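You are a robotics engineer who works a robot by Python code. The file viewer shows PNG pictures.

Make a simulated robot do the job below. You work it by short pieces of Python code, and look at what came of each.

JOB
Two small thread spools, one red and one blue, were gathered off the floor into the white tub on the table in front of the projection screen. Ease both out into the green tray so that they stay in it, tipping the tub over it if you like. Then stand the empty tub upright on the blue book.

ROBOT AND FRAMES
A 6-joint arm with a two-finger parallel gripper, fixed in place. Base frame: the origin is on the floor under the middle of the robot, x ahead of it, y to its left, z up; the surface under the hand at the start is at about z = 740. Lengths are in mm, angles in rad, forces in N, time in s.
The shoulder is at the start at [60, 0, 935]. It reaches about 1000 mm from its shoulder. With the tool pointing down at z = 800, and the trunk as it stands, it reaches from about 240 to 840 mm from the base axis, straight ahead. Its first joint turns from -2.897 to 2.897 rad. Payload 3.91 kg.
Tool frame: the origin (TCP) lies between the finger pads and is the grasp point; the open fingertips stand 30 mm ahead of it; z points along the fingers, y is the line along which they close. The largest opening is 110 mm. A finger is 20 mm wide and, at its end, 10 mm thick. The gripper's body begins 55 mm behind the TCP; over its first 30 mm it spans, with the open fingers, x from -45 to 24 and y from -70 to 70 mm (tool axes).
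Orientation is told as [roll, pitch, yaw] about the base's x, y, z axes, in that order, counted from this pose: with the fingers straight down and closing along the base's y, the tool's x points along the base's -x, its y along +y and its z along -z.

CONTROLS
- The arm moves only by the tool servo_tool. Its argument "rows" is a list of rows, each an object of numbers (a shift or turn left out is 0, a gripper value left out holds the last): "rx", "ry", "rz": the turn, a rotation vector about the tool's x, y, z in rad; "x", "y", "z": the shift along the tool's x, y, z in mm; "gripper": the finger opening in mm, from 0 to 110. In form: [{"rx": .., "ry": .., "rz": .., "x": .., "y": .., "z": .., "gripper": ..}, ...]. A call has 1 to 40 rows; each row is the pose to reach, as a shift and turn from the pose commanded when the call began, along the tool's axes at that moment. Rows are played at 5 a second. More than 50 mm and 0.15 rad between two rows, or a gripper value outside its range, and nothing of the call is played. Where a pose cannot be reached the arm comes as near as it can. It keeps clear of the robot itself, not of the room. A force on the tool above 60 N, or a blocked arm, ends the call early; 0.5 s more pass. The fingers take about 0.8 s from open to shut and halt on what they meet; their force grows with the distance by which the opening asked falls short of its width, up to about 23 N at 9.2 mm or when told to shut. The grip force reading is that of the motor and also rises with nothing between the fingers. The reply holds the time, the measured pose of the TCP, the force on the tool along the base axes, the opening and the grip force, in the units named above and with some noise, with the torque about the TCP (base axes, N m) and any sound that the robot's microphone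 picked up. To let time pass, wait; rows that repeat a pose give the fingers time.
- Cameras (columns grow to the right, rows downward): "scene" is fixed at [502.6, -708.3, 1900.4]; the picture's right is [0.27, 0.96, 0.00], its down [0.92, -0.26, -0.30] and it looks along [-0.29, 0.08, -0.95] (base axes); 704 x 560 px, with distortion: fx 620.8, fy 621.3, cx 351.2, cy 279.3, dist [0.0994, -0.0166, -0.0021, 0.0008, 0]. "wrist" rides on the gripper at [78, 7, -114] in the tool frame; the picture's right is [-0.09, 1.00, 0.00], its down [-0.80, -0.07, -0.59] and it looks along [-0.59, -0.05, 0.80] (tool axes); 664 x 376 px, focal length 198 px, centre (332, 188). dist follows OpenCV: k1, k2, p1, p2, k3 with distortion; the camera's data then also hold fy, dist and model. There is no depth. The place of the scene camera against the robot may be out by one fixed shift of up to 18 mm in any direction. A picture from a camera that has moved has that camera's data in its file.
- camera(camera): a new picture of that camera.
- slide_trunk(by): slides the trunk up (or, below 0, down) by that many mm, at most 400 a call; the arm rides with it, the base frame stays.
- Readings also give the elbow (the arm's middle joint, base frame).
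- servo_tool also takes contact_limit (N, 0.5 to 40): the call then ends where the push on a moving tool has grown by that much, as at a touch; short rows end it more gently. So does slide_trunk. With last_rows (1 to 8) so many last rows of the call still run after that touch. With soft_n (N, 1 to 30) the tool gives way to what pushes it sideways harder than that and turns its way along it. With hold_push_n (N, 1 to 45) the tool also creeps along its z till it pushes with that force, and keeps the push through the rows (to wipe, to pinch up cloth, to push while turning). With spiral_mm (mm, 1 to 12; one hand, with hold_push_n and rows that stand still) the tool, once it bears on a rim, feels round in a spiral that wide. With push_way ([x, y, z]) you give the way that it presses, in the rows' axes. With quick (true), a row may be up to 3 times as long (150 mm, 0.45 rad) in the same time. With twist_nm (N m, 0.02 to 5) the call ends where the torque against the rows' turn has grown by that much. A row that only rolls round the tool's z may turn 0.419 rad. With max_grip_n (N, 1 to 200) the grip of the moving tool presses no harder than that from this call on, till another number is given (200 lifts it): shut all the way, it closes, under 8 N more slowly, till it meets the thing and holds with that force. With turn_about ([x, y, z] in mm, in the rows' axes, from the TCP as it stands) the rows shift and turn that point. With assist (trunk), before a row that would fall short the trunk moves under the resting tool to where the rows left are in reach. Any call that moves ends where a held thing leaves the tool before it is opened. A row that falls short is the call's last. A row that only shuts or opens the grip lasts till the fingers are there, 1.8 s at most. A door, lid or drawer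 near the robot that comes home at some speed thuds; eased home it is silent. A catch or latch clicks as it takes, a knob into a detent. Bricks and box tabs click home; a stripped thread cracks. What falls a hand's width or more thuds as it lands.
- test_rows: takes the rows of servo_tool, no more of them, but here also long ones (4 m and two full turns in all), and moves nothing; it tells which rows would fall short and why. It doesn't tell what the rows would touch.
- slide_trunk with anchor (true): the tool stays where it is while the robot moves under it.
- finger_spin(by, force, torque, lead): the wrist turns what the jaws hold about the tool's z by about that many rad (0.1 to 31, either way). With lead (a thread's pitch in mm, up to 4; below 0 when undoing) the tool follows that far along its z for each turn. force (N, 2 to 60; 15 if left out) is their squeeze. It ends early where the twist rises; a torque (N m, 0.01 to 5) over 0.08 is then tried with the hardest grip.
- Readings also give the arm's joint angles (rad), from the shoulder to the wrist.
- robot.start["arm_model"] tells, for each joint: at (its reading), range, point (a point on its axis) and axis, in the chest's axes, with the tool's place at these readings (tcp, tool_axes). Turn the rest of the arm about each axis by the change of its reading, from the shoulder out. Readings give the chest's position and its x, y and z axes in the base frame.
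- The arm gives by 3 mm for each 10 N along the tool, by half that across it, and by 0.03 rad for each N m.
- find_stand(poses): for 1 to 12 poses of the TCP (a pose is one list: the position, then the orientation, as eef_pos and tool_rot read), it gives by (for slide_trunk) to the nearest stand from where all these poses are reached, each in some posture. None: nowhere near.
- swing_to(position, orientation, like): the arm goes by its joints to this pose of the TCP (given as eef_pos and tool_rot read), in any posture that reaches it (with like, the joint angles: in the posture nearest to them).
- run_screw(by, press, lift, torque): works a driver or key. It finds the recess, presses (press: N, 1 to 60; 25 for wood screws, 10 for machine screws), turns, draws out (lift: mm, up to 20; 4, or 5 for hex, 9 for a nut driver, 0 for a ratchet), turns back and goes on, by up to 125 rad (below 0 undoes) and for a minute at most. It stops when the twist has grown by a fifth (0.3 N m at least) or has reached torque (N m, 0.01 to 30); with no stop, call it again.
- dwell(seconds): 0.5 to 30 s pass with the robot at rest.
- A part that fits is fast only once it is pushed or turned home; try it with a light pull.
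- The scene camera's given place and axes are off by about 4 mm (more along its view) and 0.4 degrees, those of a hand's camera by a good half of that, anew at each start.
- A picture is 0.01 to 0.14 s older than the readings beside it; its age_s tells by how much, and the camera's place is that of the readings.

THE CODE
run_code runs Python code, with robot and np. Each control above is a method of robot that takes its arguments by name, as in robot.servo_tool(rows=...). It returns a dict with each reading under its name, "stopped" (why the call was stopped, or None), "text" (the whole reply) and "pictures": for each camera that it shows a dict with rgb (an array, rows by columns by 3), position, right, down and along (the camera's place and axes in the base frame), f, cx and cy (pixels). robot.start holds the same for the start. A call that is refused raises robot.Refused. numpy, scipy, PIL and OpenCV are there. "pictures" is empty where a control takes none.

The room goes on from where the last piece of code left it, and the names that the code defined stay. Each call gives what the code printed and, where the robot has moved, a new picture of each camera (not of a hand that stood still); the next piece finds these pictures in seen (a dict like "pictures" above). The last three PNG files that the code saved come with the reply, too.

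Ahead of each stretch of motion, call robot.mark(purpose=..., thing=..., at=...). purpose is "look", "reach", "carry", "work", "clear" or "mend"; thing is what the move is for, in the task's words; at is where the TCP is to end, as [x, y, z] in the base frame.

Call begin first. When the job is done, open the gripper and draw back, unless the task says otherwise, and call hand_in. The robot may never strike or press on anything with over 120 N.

Request:
begin()

```text
The code runs in /workdir/runs/start0.
t: 0.0
eef_pos: [26.1, -545.1, 1025.5]
tool_rot: [0.002, 0.001, 0.002]
contact_force: [0.2, 0.5, 0.3]
torque: [0.0, 0.01, 0.02]
finger_gap: 110.1
gripper_force: 0.0
joint angles: [1.511, 0.567, 0.0, 1.122, 0.0, 1.45, -1.511]
elbow: [69.1, -192.1, 1326.2]
trunk travel left (down, up): [-350.0, 190.0]
chest position: [-0.8, -1.2, 935.9]
chest axes: [[1.0, 0.0, 0.0005], [0.0, 1.0, 0.0018], [-0.0005, -0.0018, 1.0]]
at 0 s; pictures: scene, wrist
```

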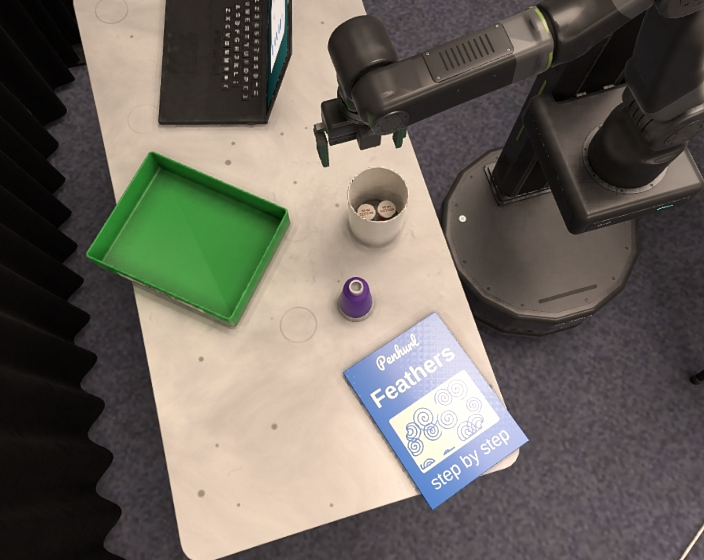

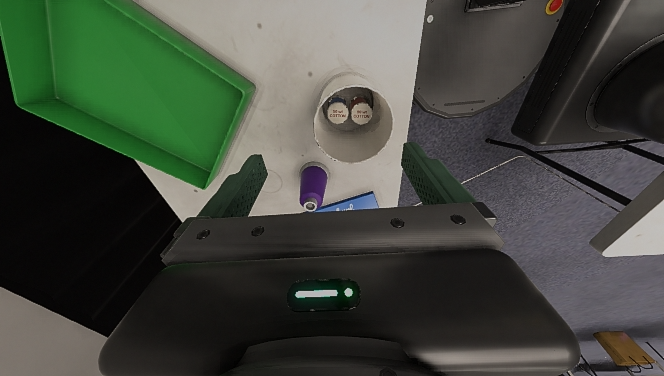

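```python
import cv2, json
from PIL import Image
s=robot.start
print(s.keys())
print(s['arm_model'])
for k,p in s['pictures'].items():
    print(k,{a:b for a,b in p.items() if a!='rgb'})
S=s['pictures']['scene']; W=s['pictures']['wrist']
def crop(p,x0,y0,x1,y1,k,name):
    im=Image.fromarray(p['rgb']).crop((x0,y0,x1,y1)).resize(((x1-x0)*k,(y1-y0)*k),Image.BICUBIC); im.save(name)
crop(S,320,140,440,340,6,'a.png')
crop(W,280,50,420,230,6,'b.png')
crop(S,0,0,704,560,2,'c.png')
```

```text
dict_keys(['stopped', 'text', 't', 'eef_pos', 'tool_rot', 'contact_force', 'torque', 'finger_gap', 'gripper_force', 'joint angles', 'elbow', 'trunk travel left (down, up)', 'chest position', 'chest axes', 'pictures', 'arm_model'])
{'at': [1.51163, 0.56776, 0.0, 1.1226, -0.00017, 1.45054, -1.51163], 'range': [[-2.86234, 2.86234], [-1.46608, 2.05949], [0.0, 0.0], [0.03491, 2.6529], [-2.86234, 2.86234], [-2.00713, 2.00713], [-3.00197, 3.00197]], 'point': [[60.4, 1.4, -179.9], [60.5, 1.7, 0.1], [64.6, -67.4, 109.0], [71.9, -186.4, 389.8], [78.2, -294.7, 326.7], [27.6, -541.2, 298.0], [27.6, -541.4, 228.0]], 'axis': [[-0.0005, -0.0018, -1.0], [0.9982, 0.0592, -0.0006], [0.0, 0.0, 0.0], [0.9982, 0.0592, -0.0006], [0.0587, -0.9913, -0.1175], [0.9982, 0.0592, -0.0007], [-0.0006, -0.0025, -1.0]], 'slides': [False, False, False, False, False, False, False], 'tcp': [27.5, -541.8, 93.0], 'tool_axes': [[-1.0, 0.0, 0.0006], [0.0, 1.0, -0.0025], [-0.0006, -0.0025, -1.0]]}
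scene {'position': array([ 502.6, -708.3, 1900.4]), 'right': array([0.2742, 0.9617, 0.    ]), 'down': array([ 0.9184, -0.2618, -0.2965]), 'along': array([-0.2852,  0.0813, -0.955 ]), 'f': 620.8, 'cx': 351.2, 'cy': 279.3, 'fy': 621.3, 'dist': array([ 0.0994, -0.0166, -0.0021,  0.0008,  0.    ]), 'model': 'radial', 'age_s': 0.033}
wrist {'position': array([ -50.9, -538.7, 1140. ]), 'right': array([8.810e-02, 9.961e-01, 8.000e-04]), 'down': array([ 0.8003, -0.0713,  0.5954]), 'along': array([ 0.5931, -0.0519, -0.8035]), 'f': 198.4, 'cx': 332.0, 'cy': 188.0, 'age_s': 0.027}
at 0 s; pictures: a.png, b.png, c.png
```

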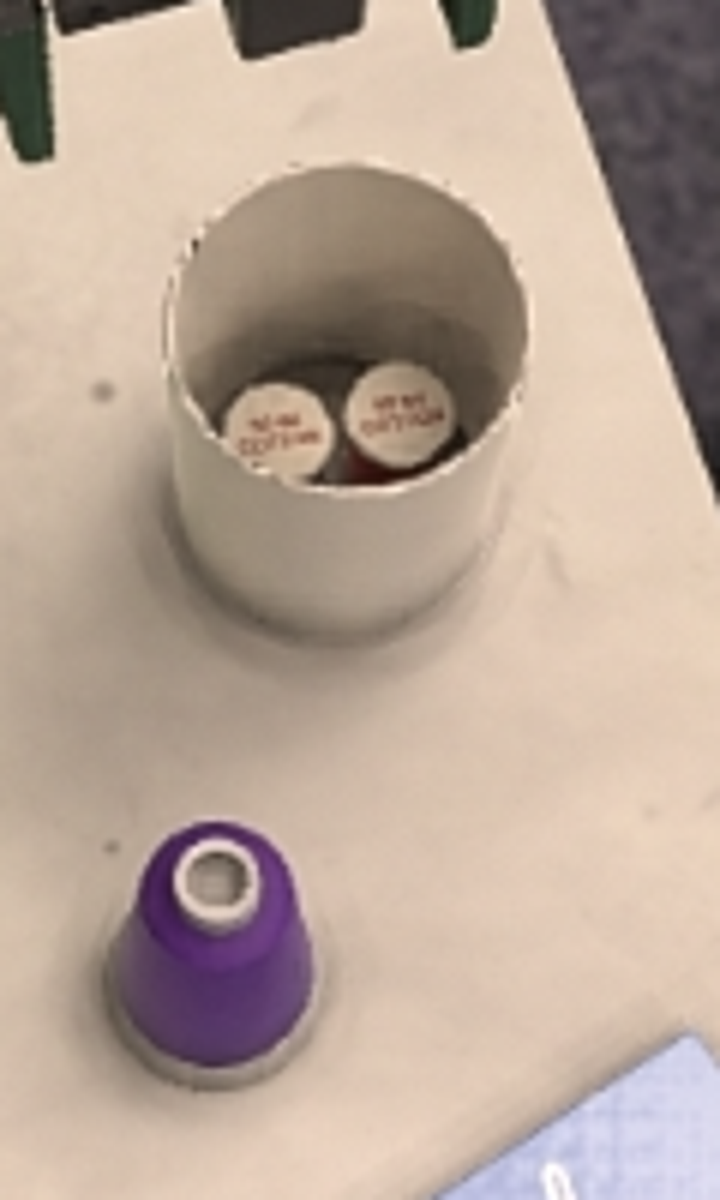

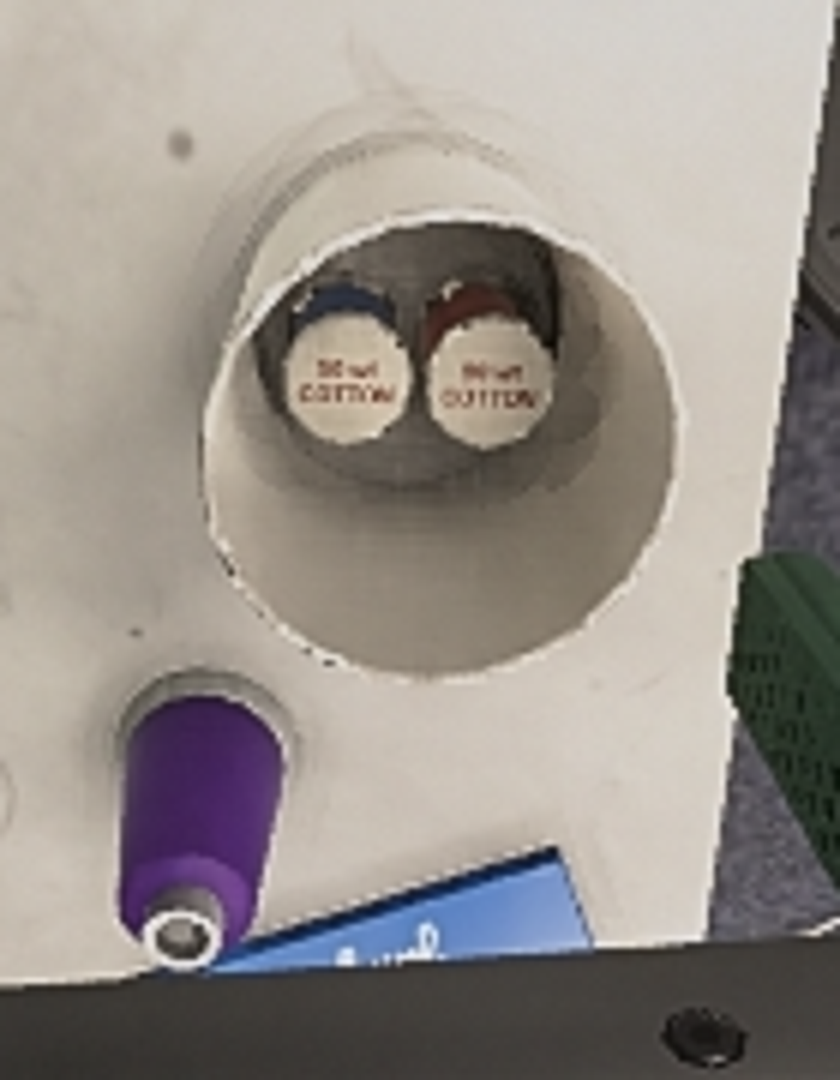

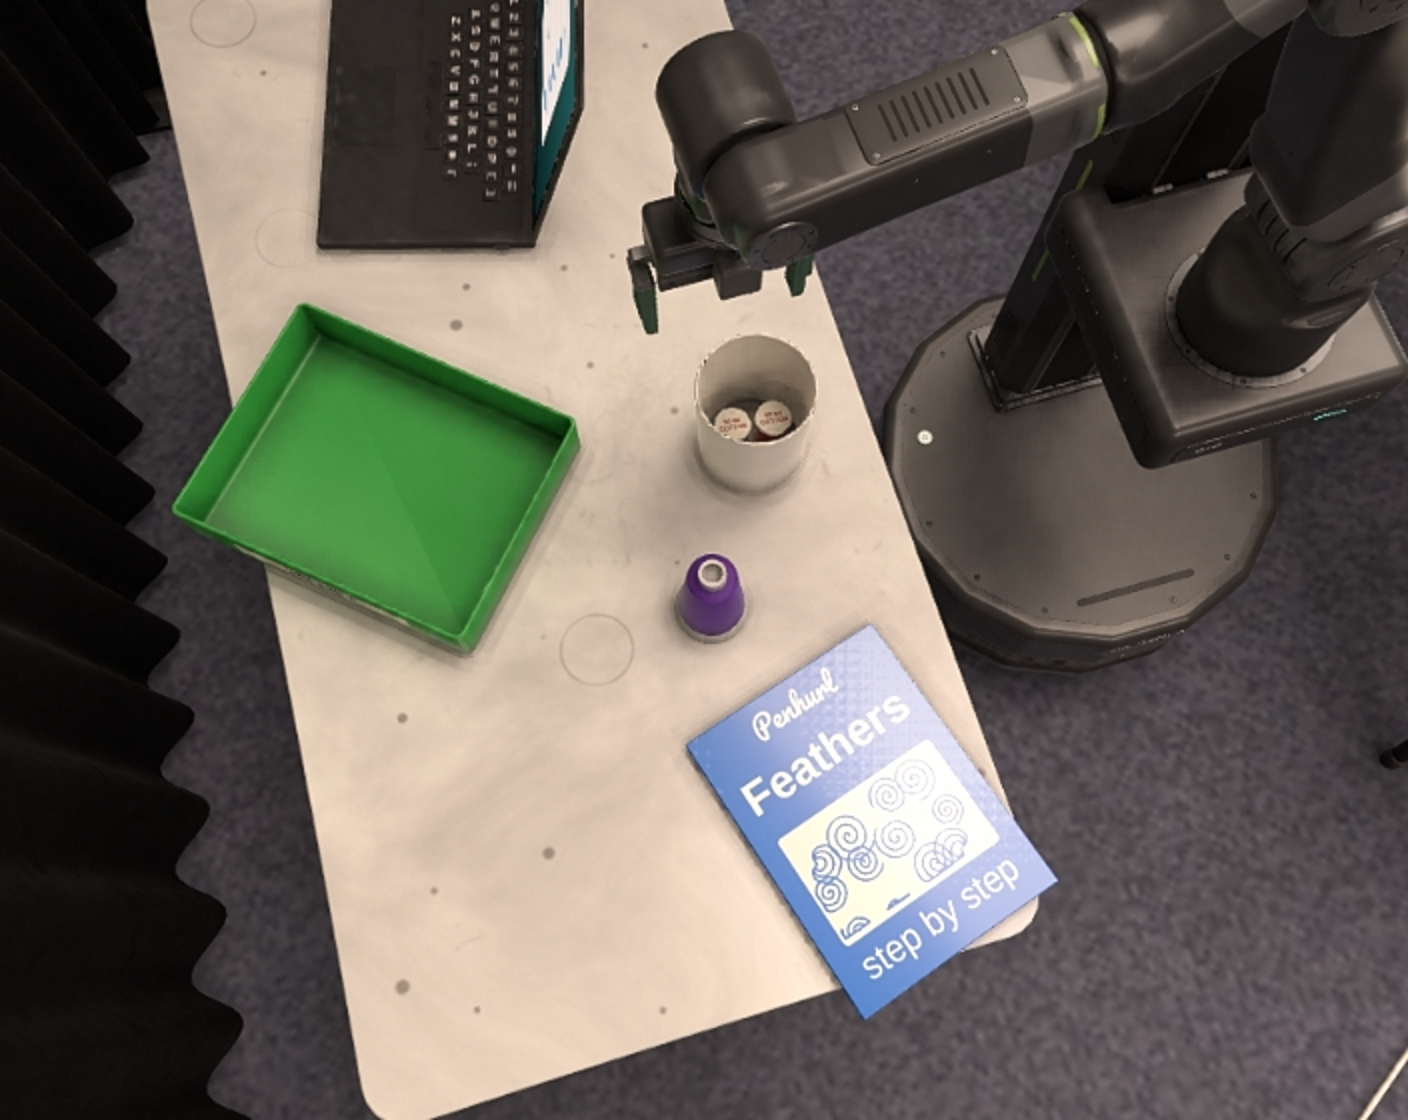

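```python
from scipy.spatial.transform import Rotation as Rot
from scipy.optimize import least_squares
np.set_printoptions(precision=1,suppress=True)
def Kd(p):
    K=np.array([[p['f'],0,p['cx']],[0,p.get('fy',p['f']),p['cy']],[0,0,1.]])
    return K,np.array(p.get('dist',np.zeros(5)),float)
def Rc(p): return np.array([p['right'],p['down'],p['along']],float)
def ray(p,u,v):
    K,d=Kd(p); n=cv2.undistortPoints(np.array([[[u,v]]],float),K,d)[0,0]
    r=Rc(p).T@np.array([n[0],n[1],1.]); return r/np.linalg.norm(r)
def proj(p,X):
    K,d=Kd(p); X=np.atleast_2d(np.array(X,float)); Xc=(X-p['position'])@Rc(p).T
    return cv2.projectPoints(Xc,np.zeros(3),np.zeros(3),K,d)[0][:,0]
def plane(p,u,v,z):
    r=ray(p,u,v); return p['position']+r*(z-p['position'][2])/r[2]
def tri(obs):
    A=np.zeros((3,3));b=np.zeros(3)
    for p,u,v in obs:
        r=ray(p,u,v);M=np.eye(3)-np.outer(r,r);A+=M;b+=M@p['position']
    X=np.linalg.solve(A,b)
    return X,[round(float(np.linalg.norm(np.cross(X-p['position'],ray(p,u,v)))),1) for p,u,v in obs]
def A(x,y): return (S,320+x/6-.5,140+y/6-.5)
def B(x,y): return (W,280+x/6-.5,50+y/6-.5)
def C(x,y): return (S,x/2-.5,y/2-.5)
print('spot',tri([A(103,391),B(180,145)]))
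print('spot2',tri([A(112,847),B(136,632)]))
print('cone top',tri([A(216,882),B(182,935)]))
print('blue',tri([A(277,435),B(348,380)]))
print('red',tri([A(400,415),B(490,381)]))
print('book corner',tri([A(692,1036),B(557,850)]))
print('tray c',tri([C(577,420),(W,255,88)]))
print('tray c2',tri([C(468,646),(W,205,188)]))
print('tray c3',tri([C(176,511),(W,17,105)]))
crop(W,0,0,280,220,5,'a.png')
crop(S,70,130,310,340,6,'b.png')
```

```text
spot (array([  -8.6, -588.3,  725.7]), [5.2, 5.2])
spot2 (array([ 150.3, -629.6,  729.7]), [4.9, 4.9])
cone top (array([ 203.8, -610. ,  845.4]), [5.0, 5.0])
blue (array([  47.9, -543.5,  787.9]), [5.8, 5.8])
red (array([  51.8, -503.3,  789.3]), [6.0, 6.0])
book corner (array([ 263.4, -468. ,  739. ]), [4.8, 4.8])
tray c (array([  -3.1, -684.2,  765.8]), [10.0, 10.0])
tray c2 (array([ 188.6, -845. ,  781.8]), [0.9, 0.9])
tray c3 (array([  -10.9, -1075.2,   787.1]), [0.5, 0.5])
at 0 s; pictures: a.png, b.png
```

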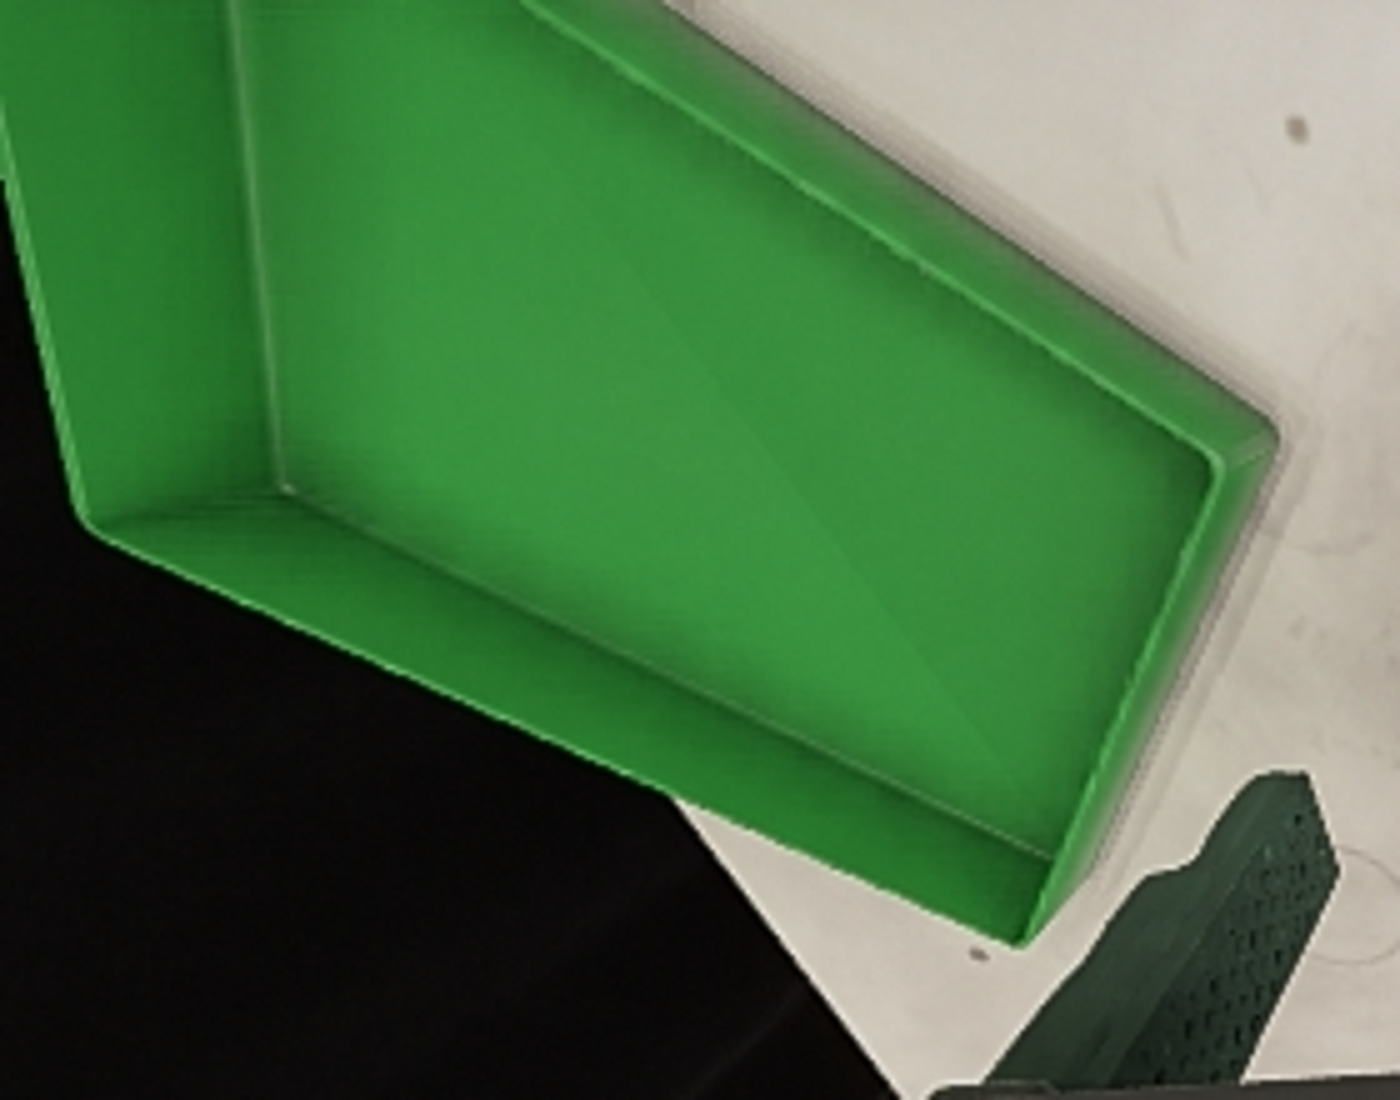

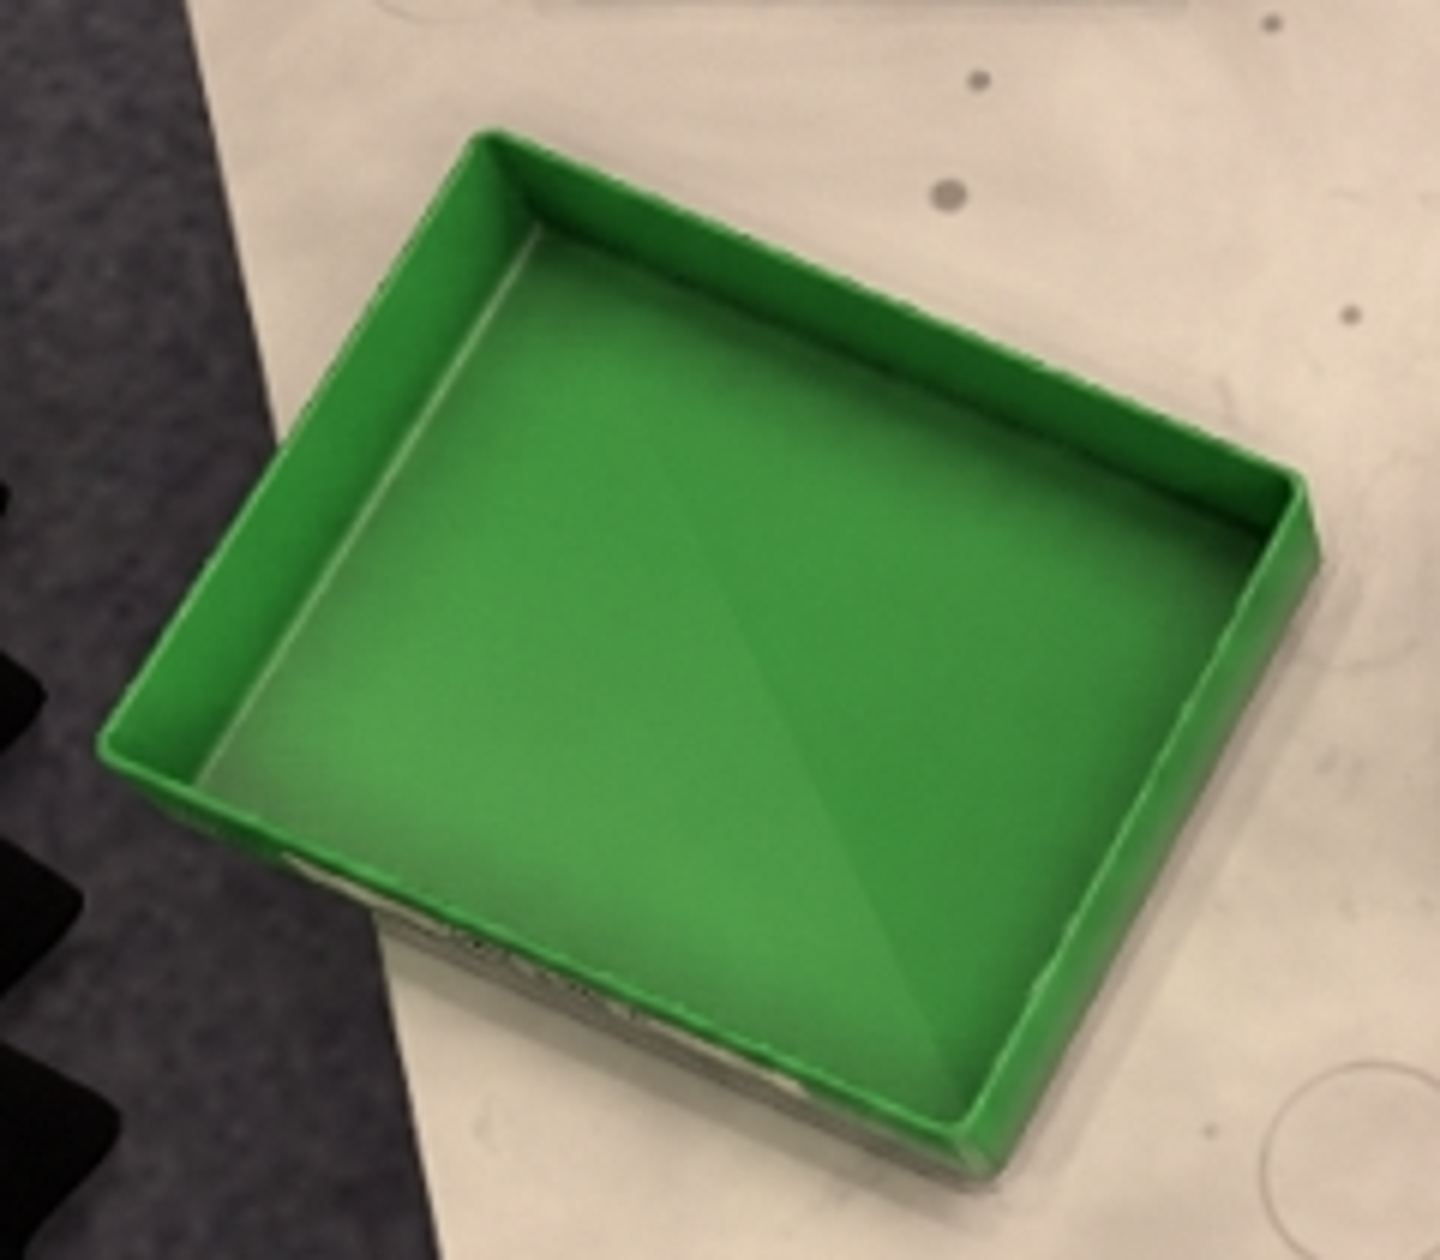

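```python
print(proj(S,[[26.1,-545.1-60,995.5],[26.1,-545.1+60,995.5]]))
print(A(35,158)[1:],A(470,45)[1:])
def Tw(x,y): return (W,x/5-.5,y/5-.5)
def Ts(x,y): return (S,70+x/6-.5,130+y/6-.5)
pairs={'spot':(A(103,391),B(180,145)),'spot2':(A(112,847),B(136,632)),'cone':(A(216,882),B(182,935)),
'blue':(A(277,435),B(348,380)),'red':(A(400,415),B(490,381)),'book':(A(692,1036),B(557,850)),
'spot3':(Ts(1351,315),Tw(1297,129)),'spot4':(Ts(1210,1131),Tw(978,955)) ,
't1':(Ts(1298,480),Tw(1218,463)),'t2':(Ts(962,1135),Tw(1020,943)),'t3':(Ts(106,750),Tw(88,525))}
for k,v in pairs.items(): print(k,tri(v))
crop(S,300,90,420,180,10,'a.png')
crop(S,330,295,540,520,6,'b.png')
```

```text
[[331.8 157.7]
 [402.8 139.3]]
(325.3333333333333, 165.83333333333334) (397.8333333333333, 147.0)
spot (array([  -8.6, -588.3,  725.7]), [5.2, 5.2])
spot2 (array([ 150.3, -629.6,  729.7]), [4.9, 4.9])
cone (array([ 203.8, -610. ,  845.4]), [5.0, 5.0])
blue (array([  47.9, -543.5,  787.9]), [5.8, 5.8])
red (array([  51.8, -503.3,  789.3]), [6.0, 6.0])
book (array([ 263.4, -468. ,  739. ]), [4.8, 4.8])
spot3 (array([ -84.6, -659.9,  717.7]), [4.0, 4.0])
spot4 (array([ 184.4, -800.4,  821.7]), [36.7, 36.7])
t1 (array([   1.1, -693.3,  785. ]), [4.3, 4.3])
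t2 (array([ 183.4, -846.7,  787.5]), [2.2, 2.2])
t3 (array([  -11.9, -1075.5,   786.5]), [0.1, 0.1])
at 0 s; pictures: a.png, b.png
```

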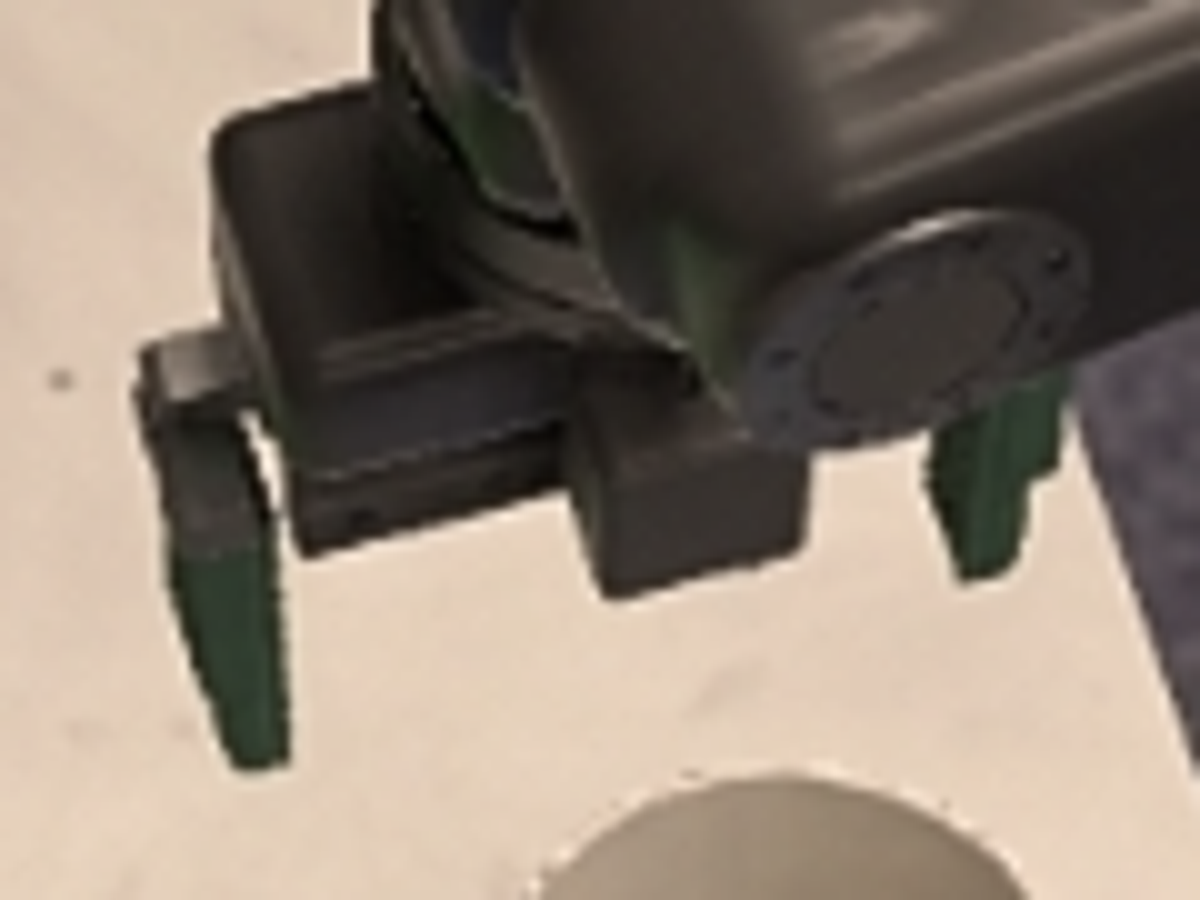

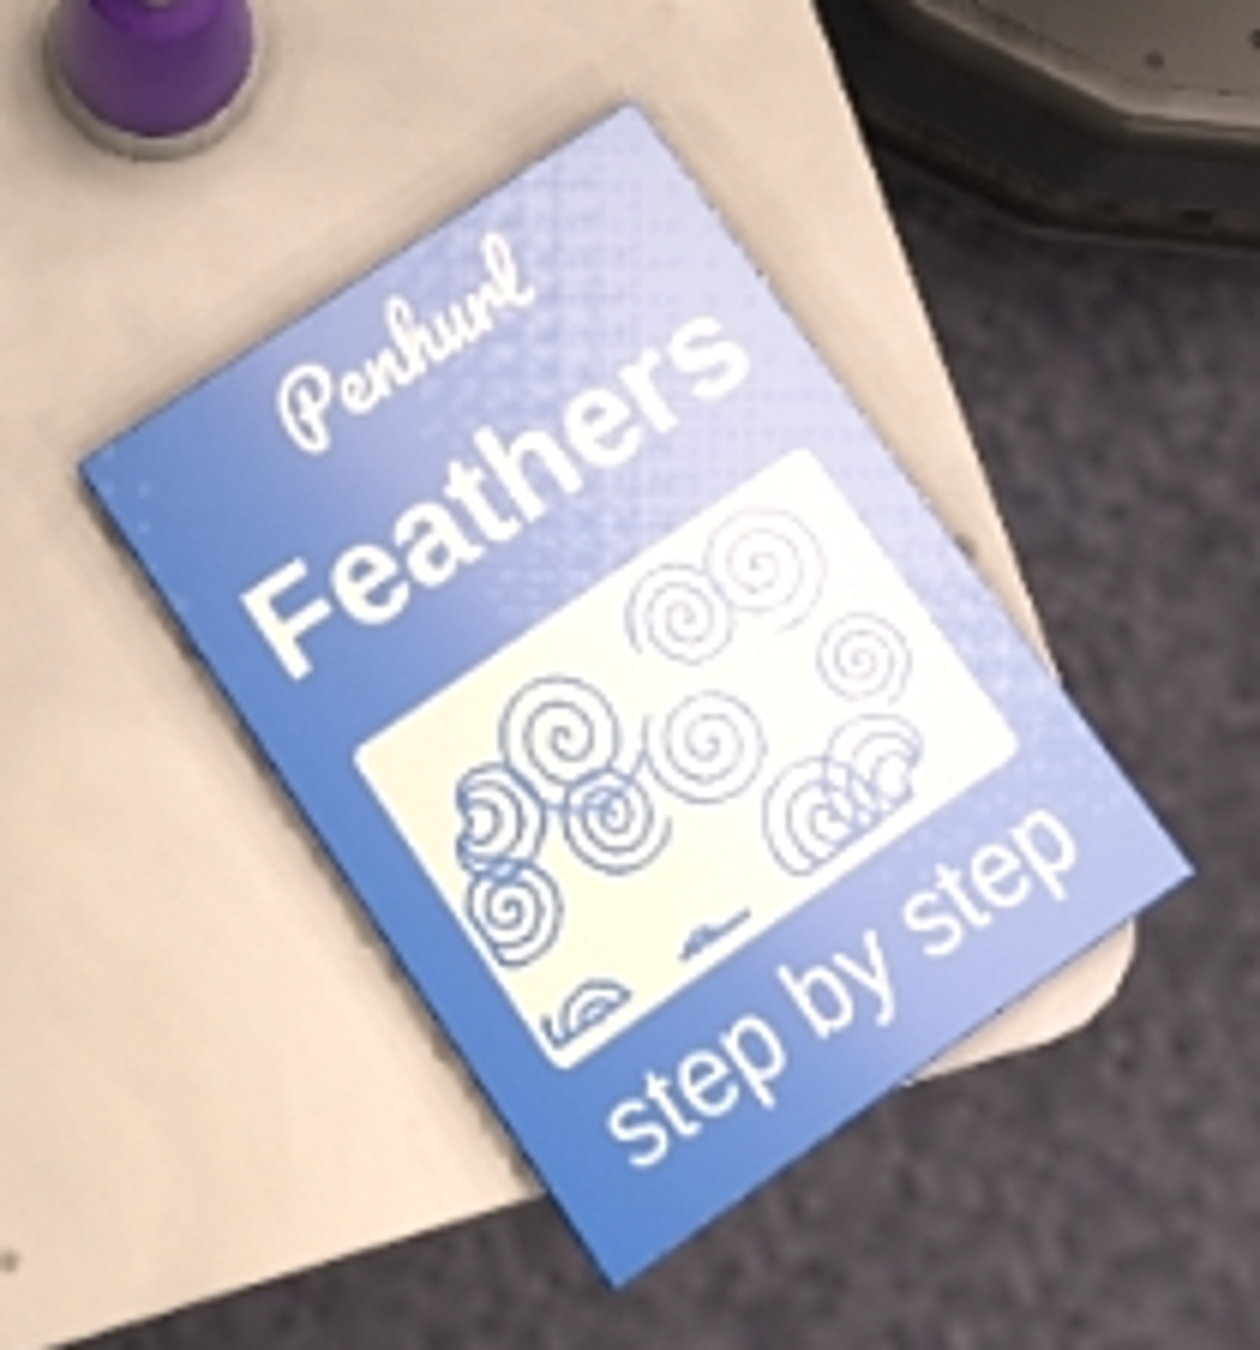

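```python
pairs.pop('spot4',None)
names=list(pairs)
def shifted(p,d,r=(0,0,0)):
    q=dict(p); q['position']=p['position']+np.array(d)
    M=Rot.from_rotvec(r).as_matrix()
    for k in('right','down','along'): q[k]=M@p[k]
    return q
def res(x,zt=None):
    S2=shifted(S,x[:3],x[3:6]);W2=shifted(W,x[6:9],x[9:12]); o=[]
    for i,k in enumerate(names):
        X=x[13+3*i:16+3*i]; a,b=pairs[k]
        o+=list((proj(S2,X)[0]-a[1:])/0.5)+list((proj(W2,X)[0]-b[1:])/0.5)
        if k.startswith('spot'): o.append((X[2]-x[12])/0.3)
    o+=list((proj(S2,[26.1+8,-545.1-59,995.5])[0]-[325.5,166.5])/1.)+list((proj(S2,[26.1+8,-545.1+59,995.5])[0]-[398.3,147.3])/1.)
    o+=list(x[:3]/10)+list(x[3:6]/0.005)+list(x[6:9]/2)+list(x[9:12]/0.003)+[(x[12]-740)/5]
    return np.array(o)
x0=np.r_[np.zeros(12),740,np.concatenate([tri(pairs[k])[0] for k in names])]
f=least_squares(res,x0,x_scale='jac'); x=f.x
print(x[:3],x[3:6]*1000,x[6:9],x[9:12]*1000,x[12],f.cost)
for i,k in enumerate(names): print(k,x[13+3*i:16+3*i])
S2=shifted(S,x[:3],x[3:6]);W2=shifted(W,x[6:9],x[9:12]); dS=(x[:3].copy(),x[3:6].copy())
rimS=[A(*q) for q in [(168,320),(185,250),(240,192),(345,162),(450,190),(510,250),(530,325),(505,410),(450,465),(350,492),(260,470),(195,410)]]
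rimW=[B(*q) for q in [(206,440),(228,350),(290,277),(370,230),(450,217),(550,235),(640,305),(680,420),(655,540),(580,628),(440,680),(330,660),(240,580)]]
def rr(c):
    o=[]
    for p,pts in((S2,rimS),(W2,rimW)):
        for _,u,v in pts:
            X=plane(p,u,v,c[2]); o.append(np.hypot(X[0]-c[0],X[1]-c[1])-c[3])
    return o
g=least_squares(rr,[50,-520,850,50]); print('rim',g.x,np.array(rr(g.x)))
def circ(P):
    P=np.array(P); return least_squares(lambda c:np.hypot(P[:,0]-c[0],P[:,1]-c[1])-c[2],[*P.mean(0)[:2],40]).x
print('rimS',[ (z,circ([plane(S2,u,v,z) for _,u,v in rimS])) for z in (850,870,890)])
print('rimW',[ (z,circ([plane(W2,u,v,z) for _,u,v in rimW])) for z in (850,870,890)])
for q in [A(185,530),A(230,600),A(340,643),A(430,610),A(485,540)]:
    X=plane(S2,*q[1:],740); print(X,np.hypot(*(X[:2]-g.x[:2])))
for q in [B(260,240),B(320,175),B(410,147),B(480,160)]:
    X=plane(W2,*q[1:],740); print(X,np.hypot(*(X[:2]-g.x[:2])))
bk=[plane(S2,330+a/6-.5,295+b/6-.5,752) for a,b in[(630,102),(1195,873),(618,1288),(80,466)]]
print('book',np.array(bk),np.mean(bk,0))
tr=[plane(S2,*Ts(*q)[1:],798) for q in[(1298,480),(962,1135),(106,750),(490,135)]]
print('tray',np.array(tr),np.mean(tr,0))
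```

```text
[-6.8 10.5 -4.8] [ 0.3  0.2 -5.3] [-0.1 -0.1 -0. ] [0.5 0.2 1.6] 740.2992234912108 4.206410579469512
spot [  -8.6 -581.5  740.3]
spot2 [ 146.5 -622.3  740.3]
cone [ 199.2 -603.3  852. ]
blue [  46.3 -537.7  797. ]
red [  50.3 -497.9  796.1]
book [ 259.8 -463.1  744.3]
spot3 [ -80.5 -650.1  740.3]
t1 [   0.8 -682.9  800.7]
t2 [ 178.1 -834.5  797.6]
t3 [  -12.7 -1056.2   799. ]
rim [  48.2 -518.   871.3   54.1] [-0.   0.6  0.2 -0.5  0.   0.6  0.4  0.   0.2 -0.  -0.  -0.4  0.1  1.
  0.1 -0.1 -0.7 -0.5 -0.   0.1  0.2 -0.3 -0.3 -0.  -0.2]
rimS [(850, array([  38.9, -514.2,   55.3])), (870, array([  47.6, -517.7,   54.3])), (890, array([  56.4, -521.2,   53.2]))]
rimW [(850, array([  56.1, -516.6,   58.3])), (870, array([  48.7, -518.1,   54.3])), (890, array([  41.3, -519.6,   50.3]))]
[  47.1 -568.8  740. ] 50.786049789440696
[  75.1 -561.4  740. ] 51.03123295980146
[  99.8 -530.9  740. ] 53.102563835459236
[  97.  -498.9  740. ] 52.38502240194769
[  78.4 -474.   740. ] 53.38499332466481
[  18.7 -561.3  740. ] 52.33564200102399
[   2.8 -541.5  740. ] 51.13984350573192
[  -2.2 -514.6  740. ] 50.506079895698065
[   3.  -494.1  740. ] 51.17236338538132
book [[ 259.9 -464.5  752. ]
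 [ 526.9 -380.7  752. ]
 [ 588.4 -579.8  752. ]
 [ 321.9 -663.   752. ]] [ 424.3 -522.   752. ]
tray [[   -0.8  -683.4   798. ]
 [  178.5  -834.    798. ]
 [  -13.3 -1056.6   798. ]
 [ -189.4  -904.2   798. ]] [  -6.3 -869.5  798. ]
at 0 s; pictures: none, as the robot has not moved
```

```python
am=s['arm_model']; q0=np.array(am['at']); PT=np.array(am['point']); AX=np.array(am['axis']); RNG=np.array(am['range'])
CH=np.array(s['chest position']); CA=np.array(s['chest axes']).T
R0=np.diag([-1.,1,-1])
def rot2R(r): return Rot.from_euler('xyz',r).as_matrix()@R0
def R2rot(R): return Rot.from_matrix(R@R0.T).as_euler('xyz')
TA=np.array(am['tool_axes']).T
def fk(q,dz=0,full=False):
    R=np.eye(3);t=np.zeros(3);Ts_=[]
    for i in range(7):
        if i!=2:
            M=Rot.from_rotvec(AX[i]/np.linalg.norm(AX[i])*(q[i]-q0[i])).as_matrix()
            t=t+R@(PT[i]-M@PT[i]);R=R@M
        Ts_.append((CA@R,CA@t+CH+[0,0,dz]))
    Rb,tb=Ts_[-1]
    if full: return Ts_
    return Rb@np.array(am['tcp'])+tb,Rb@TA
print(fk(q0))
IDX=[0,1,3,4,5,6]
def ik(p,R,qi,dz=0):
    def e(v):
        q=np.zeros(7);q[IDX]=v;pp,RR=fk(q,dz)
        return np.r_[pp-p,200*Rot.from_matrix(RR@R.T).as_rotvec()]
    f=least_squares(e,np.array(qi)[IDX],method='lm');q=np.zeros(7);q[IDX]=f.x
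    return q,np.linalg.norm(f.fun)
def armpts(q,dz=0):
    T=fk(q,dz,True); g=lambda i,p:T[i][0]@p+T[i][1]
    fe=PT[4]+AX[4]*((PT[5]-PT[4])@AX[4])
    return dict(elbow=g(1,PT[3]),f0=g(4,PT[4]),fend=g(4,fe),wrist=g(4,PT[5]),fl=g(6,PT[6]))
ap=armpts(q0);print(ap)
im=cv2.resize(S['rgb'][0:200,290:600],None,fx=4,fy=4,interpolation=cv2.INTER_CUBIC).copy()
for k,P in ap.items():
    u=proj(S2,P)[0];r=40*620/((P-S2['position'])@S2['along'])
    c=tuple(int(v) for v in (u-[290,0]+.5)*4);cv2.circle(im,c,int(r*4),(255,0,0),1);cv2.circle(im,c,3,(255,255,0),-1)
p0=np.array(s['eef_pos']);Rs=rot2R(s['tool_rot'])
for X in [(x,y,z) for x in(-45,24) for y in(-70,70) for z in(-55,-85)]+[(78,7,-114)]:
    u=proj(S2,p0+Rs@X)[0];cv2.circle(im,tuple(int(v) for v in (u-[290,0]+.5)*4),3,(0,255,255),-1)
Image.fromarray(im).save('a.png')
# laptop
for q in [(318,245),(536,247)]: print(plane(S2,*C(*q)[1:],752))
for z in(900,940,980): print(plane(S2,*C(584,105)[1:],z))
for q in [(1035,905),(835,990),(370,1105),(820,265),(200,200)]: print('table',plane(S2,*C(*q)[1:],740))
crop(W,0,0,664,376,2,'b.png')
```

```text
(array([  26.7, -543.2, 1027.9]), array([[-1.,  0., -0.],
       [-0.,  1., -0.],
       [ 0., -0., -1.]]))
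{'elbow': array([  70.9, -188.3, 1325.4]), 'f0': array([  77.2, -296.5, 1262.1]), 'fend': array([  91.6, -539.1, 1232.9]), 'wrist': array([  26.7, -542.9, 1232.9]), 'fl': array([  26.7, -543. , 1162.9])}
[-281.3 -884.8  752. ]
[-219.3 -670.3  752. ]
[-257.7 -594.4  900. ]
[-227.4 -598.6  940. ]
[-197.1 -602.7  980. ]
table [ 540.8 -404.7  740. ]
table [ 559.8 -596.9  740. ]
table [  534.  -1000.9   740. ]
table [-123.9 -390.6  740. ]
table [-372.5 -992.6  740. ]
at 0 s; pictures: a.png, b.png
```

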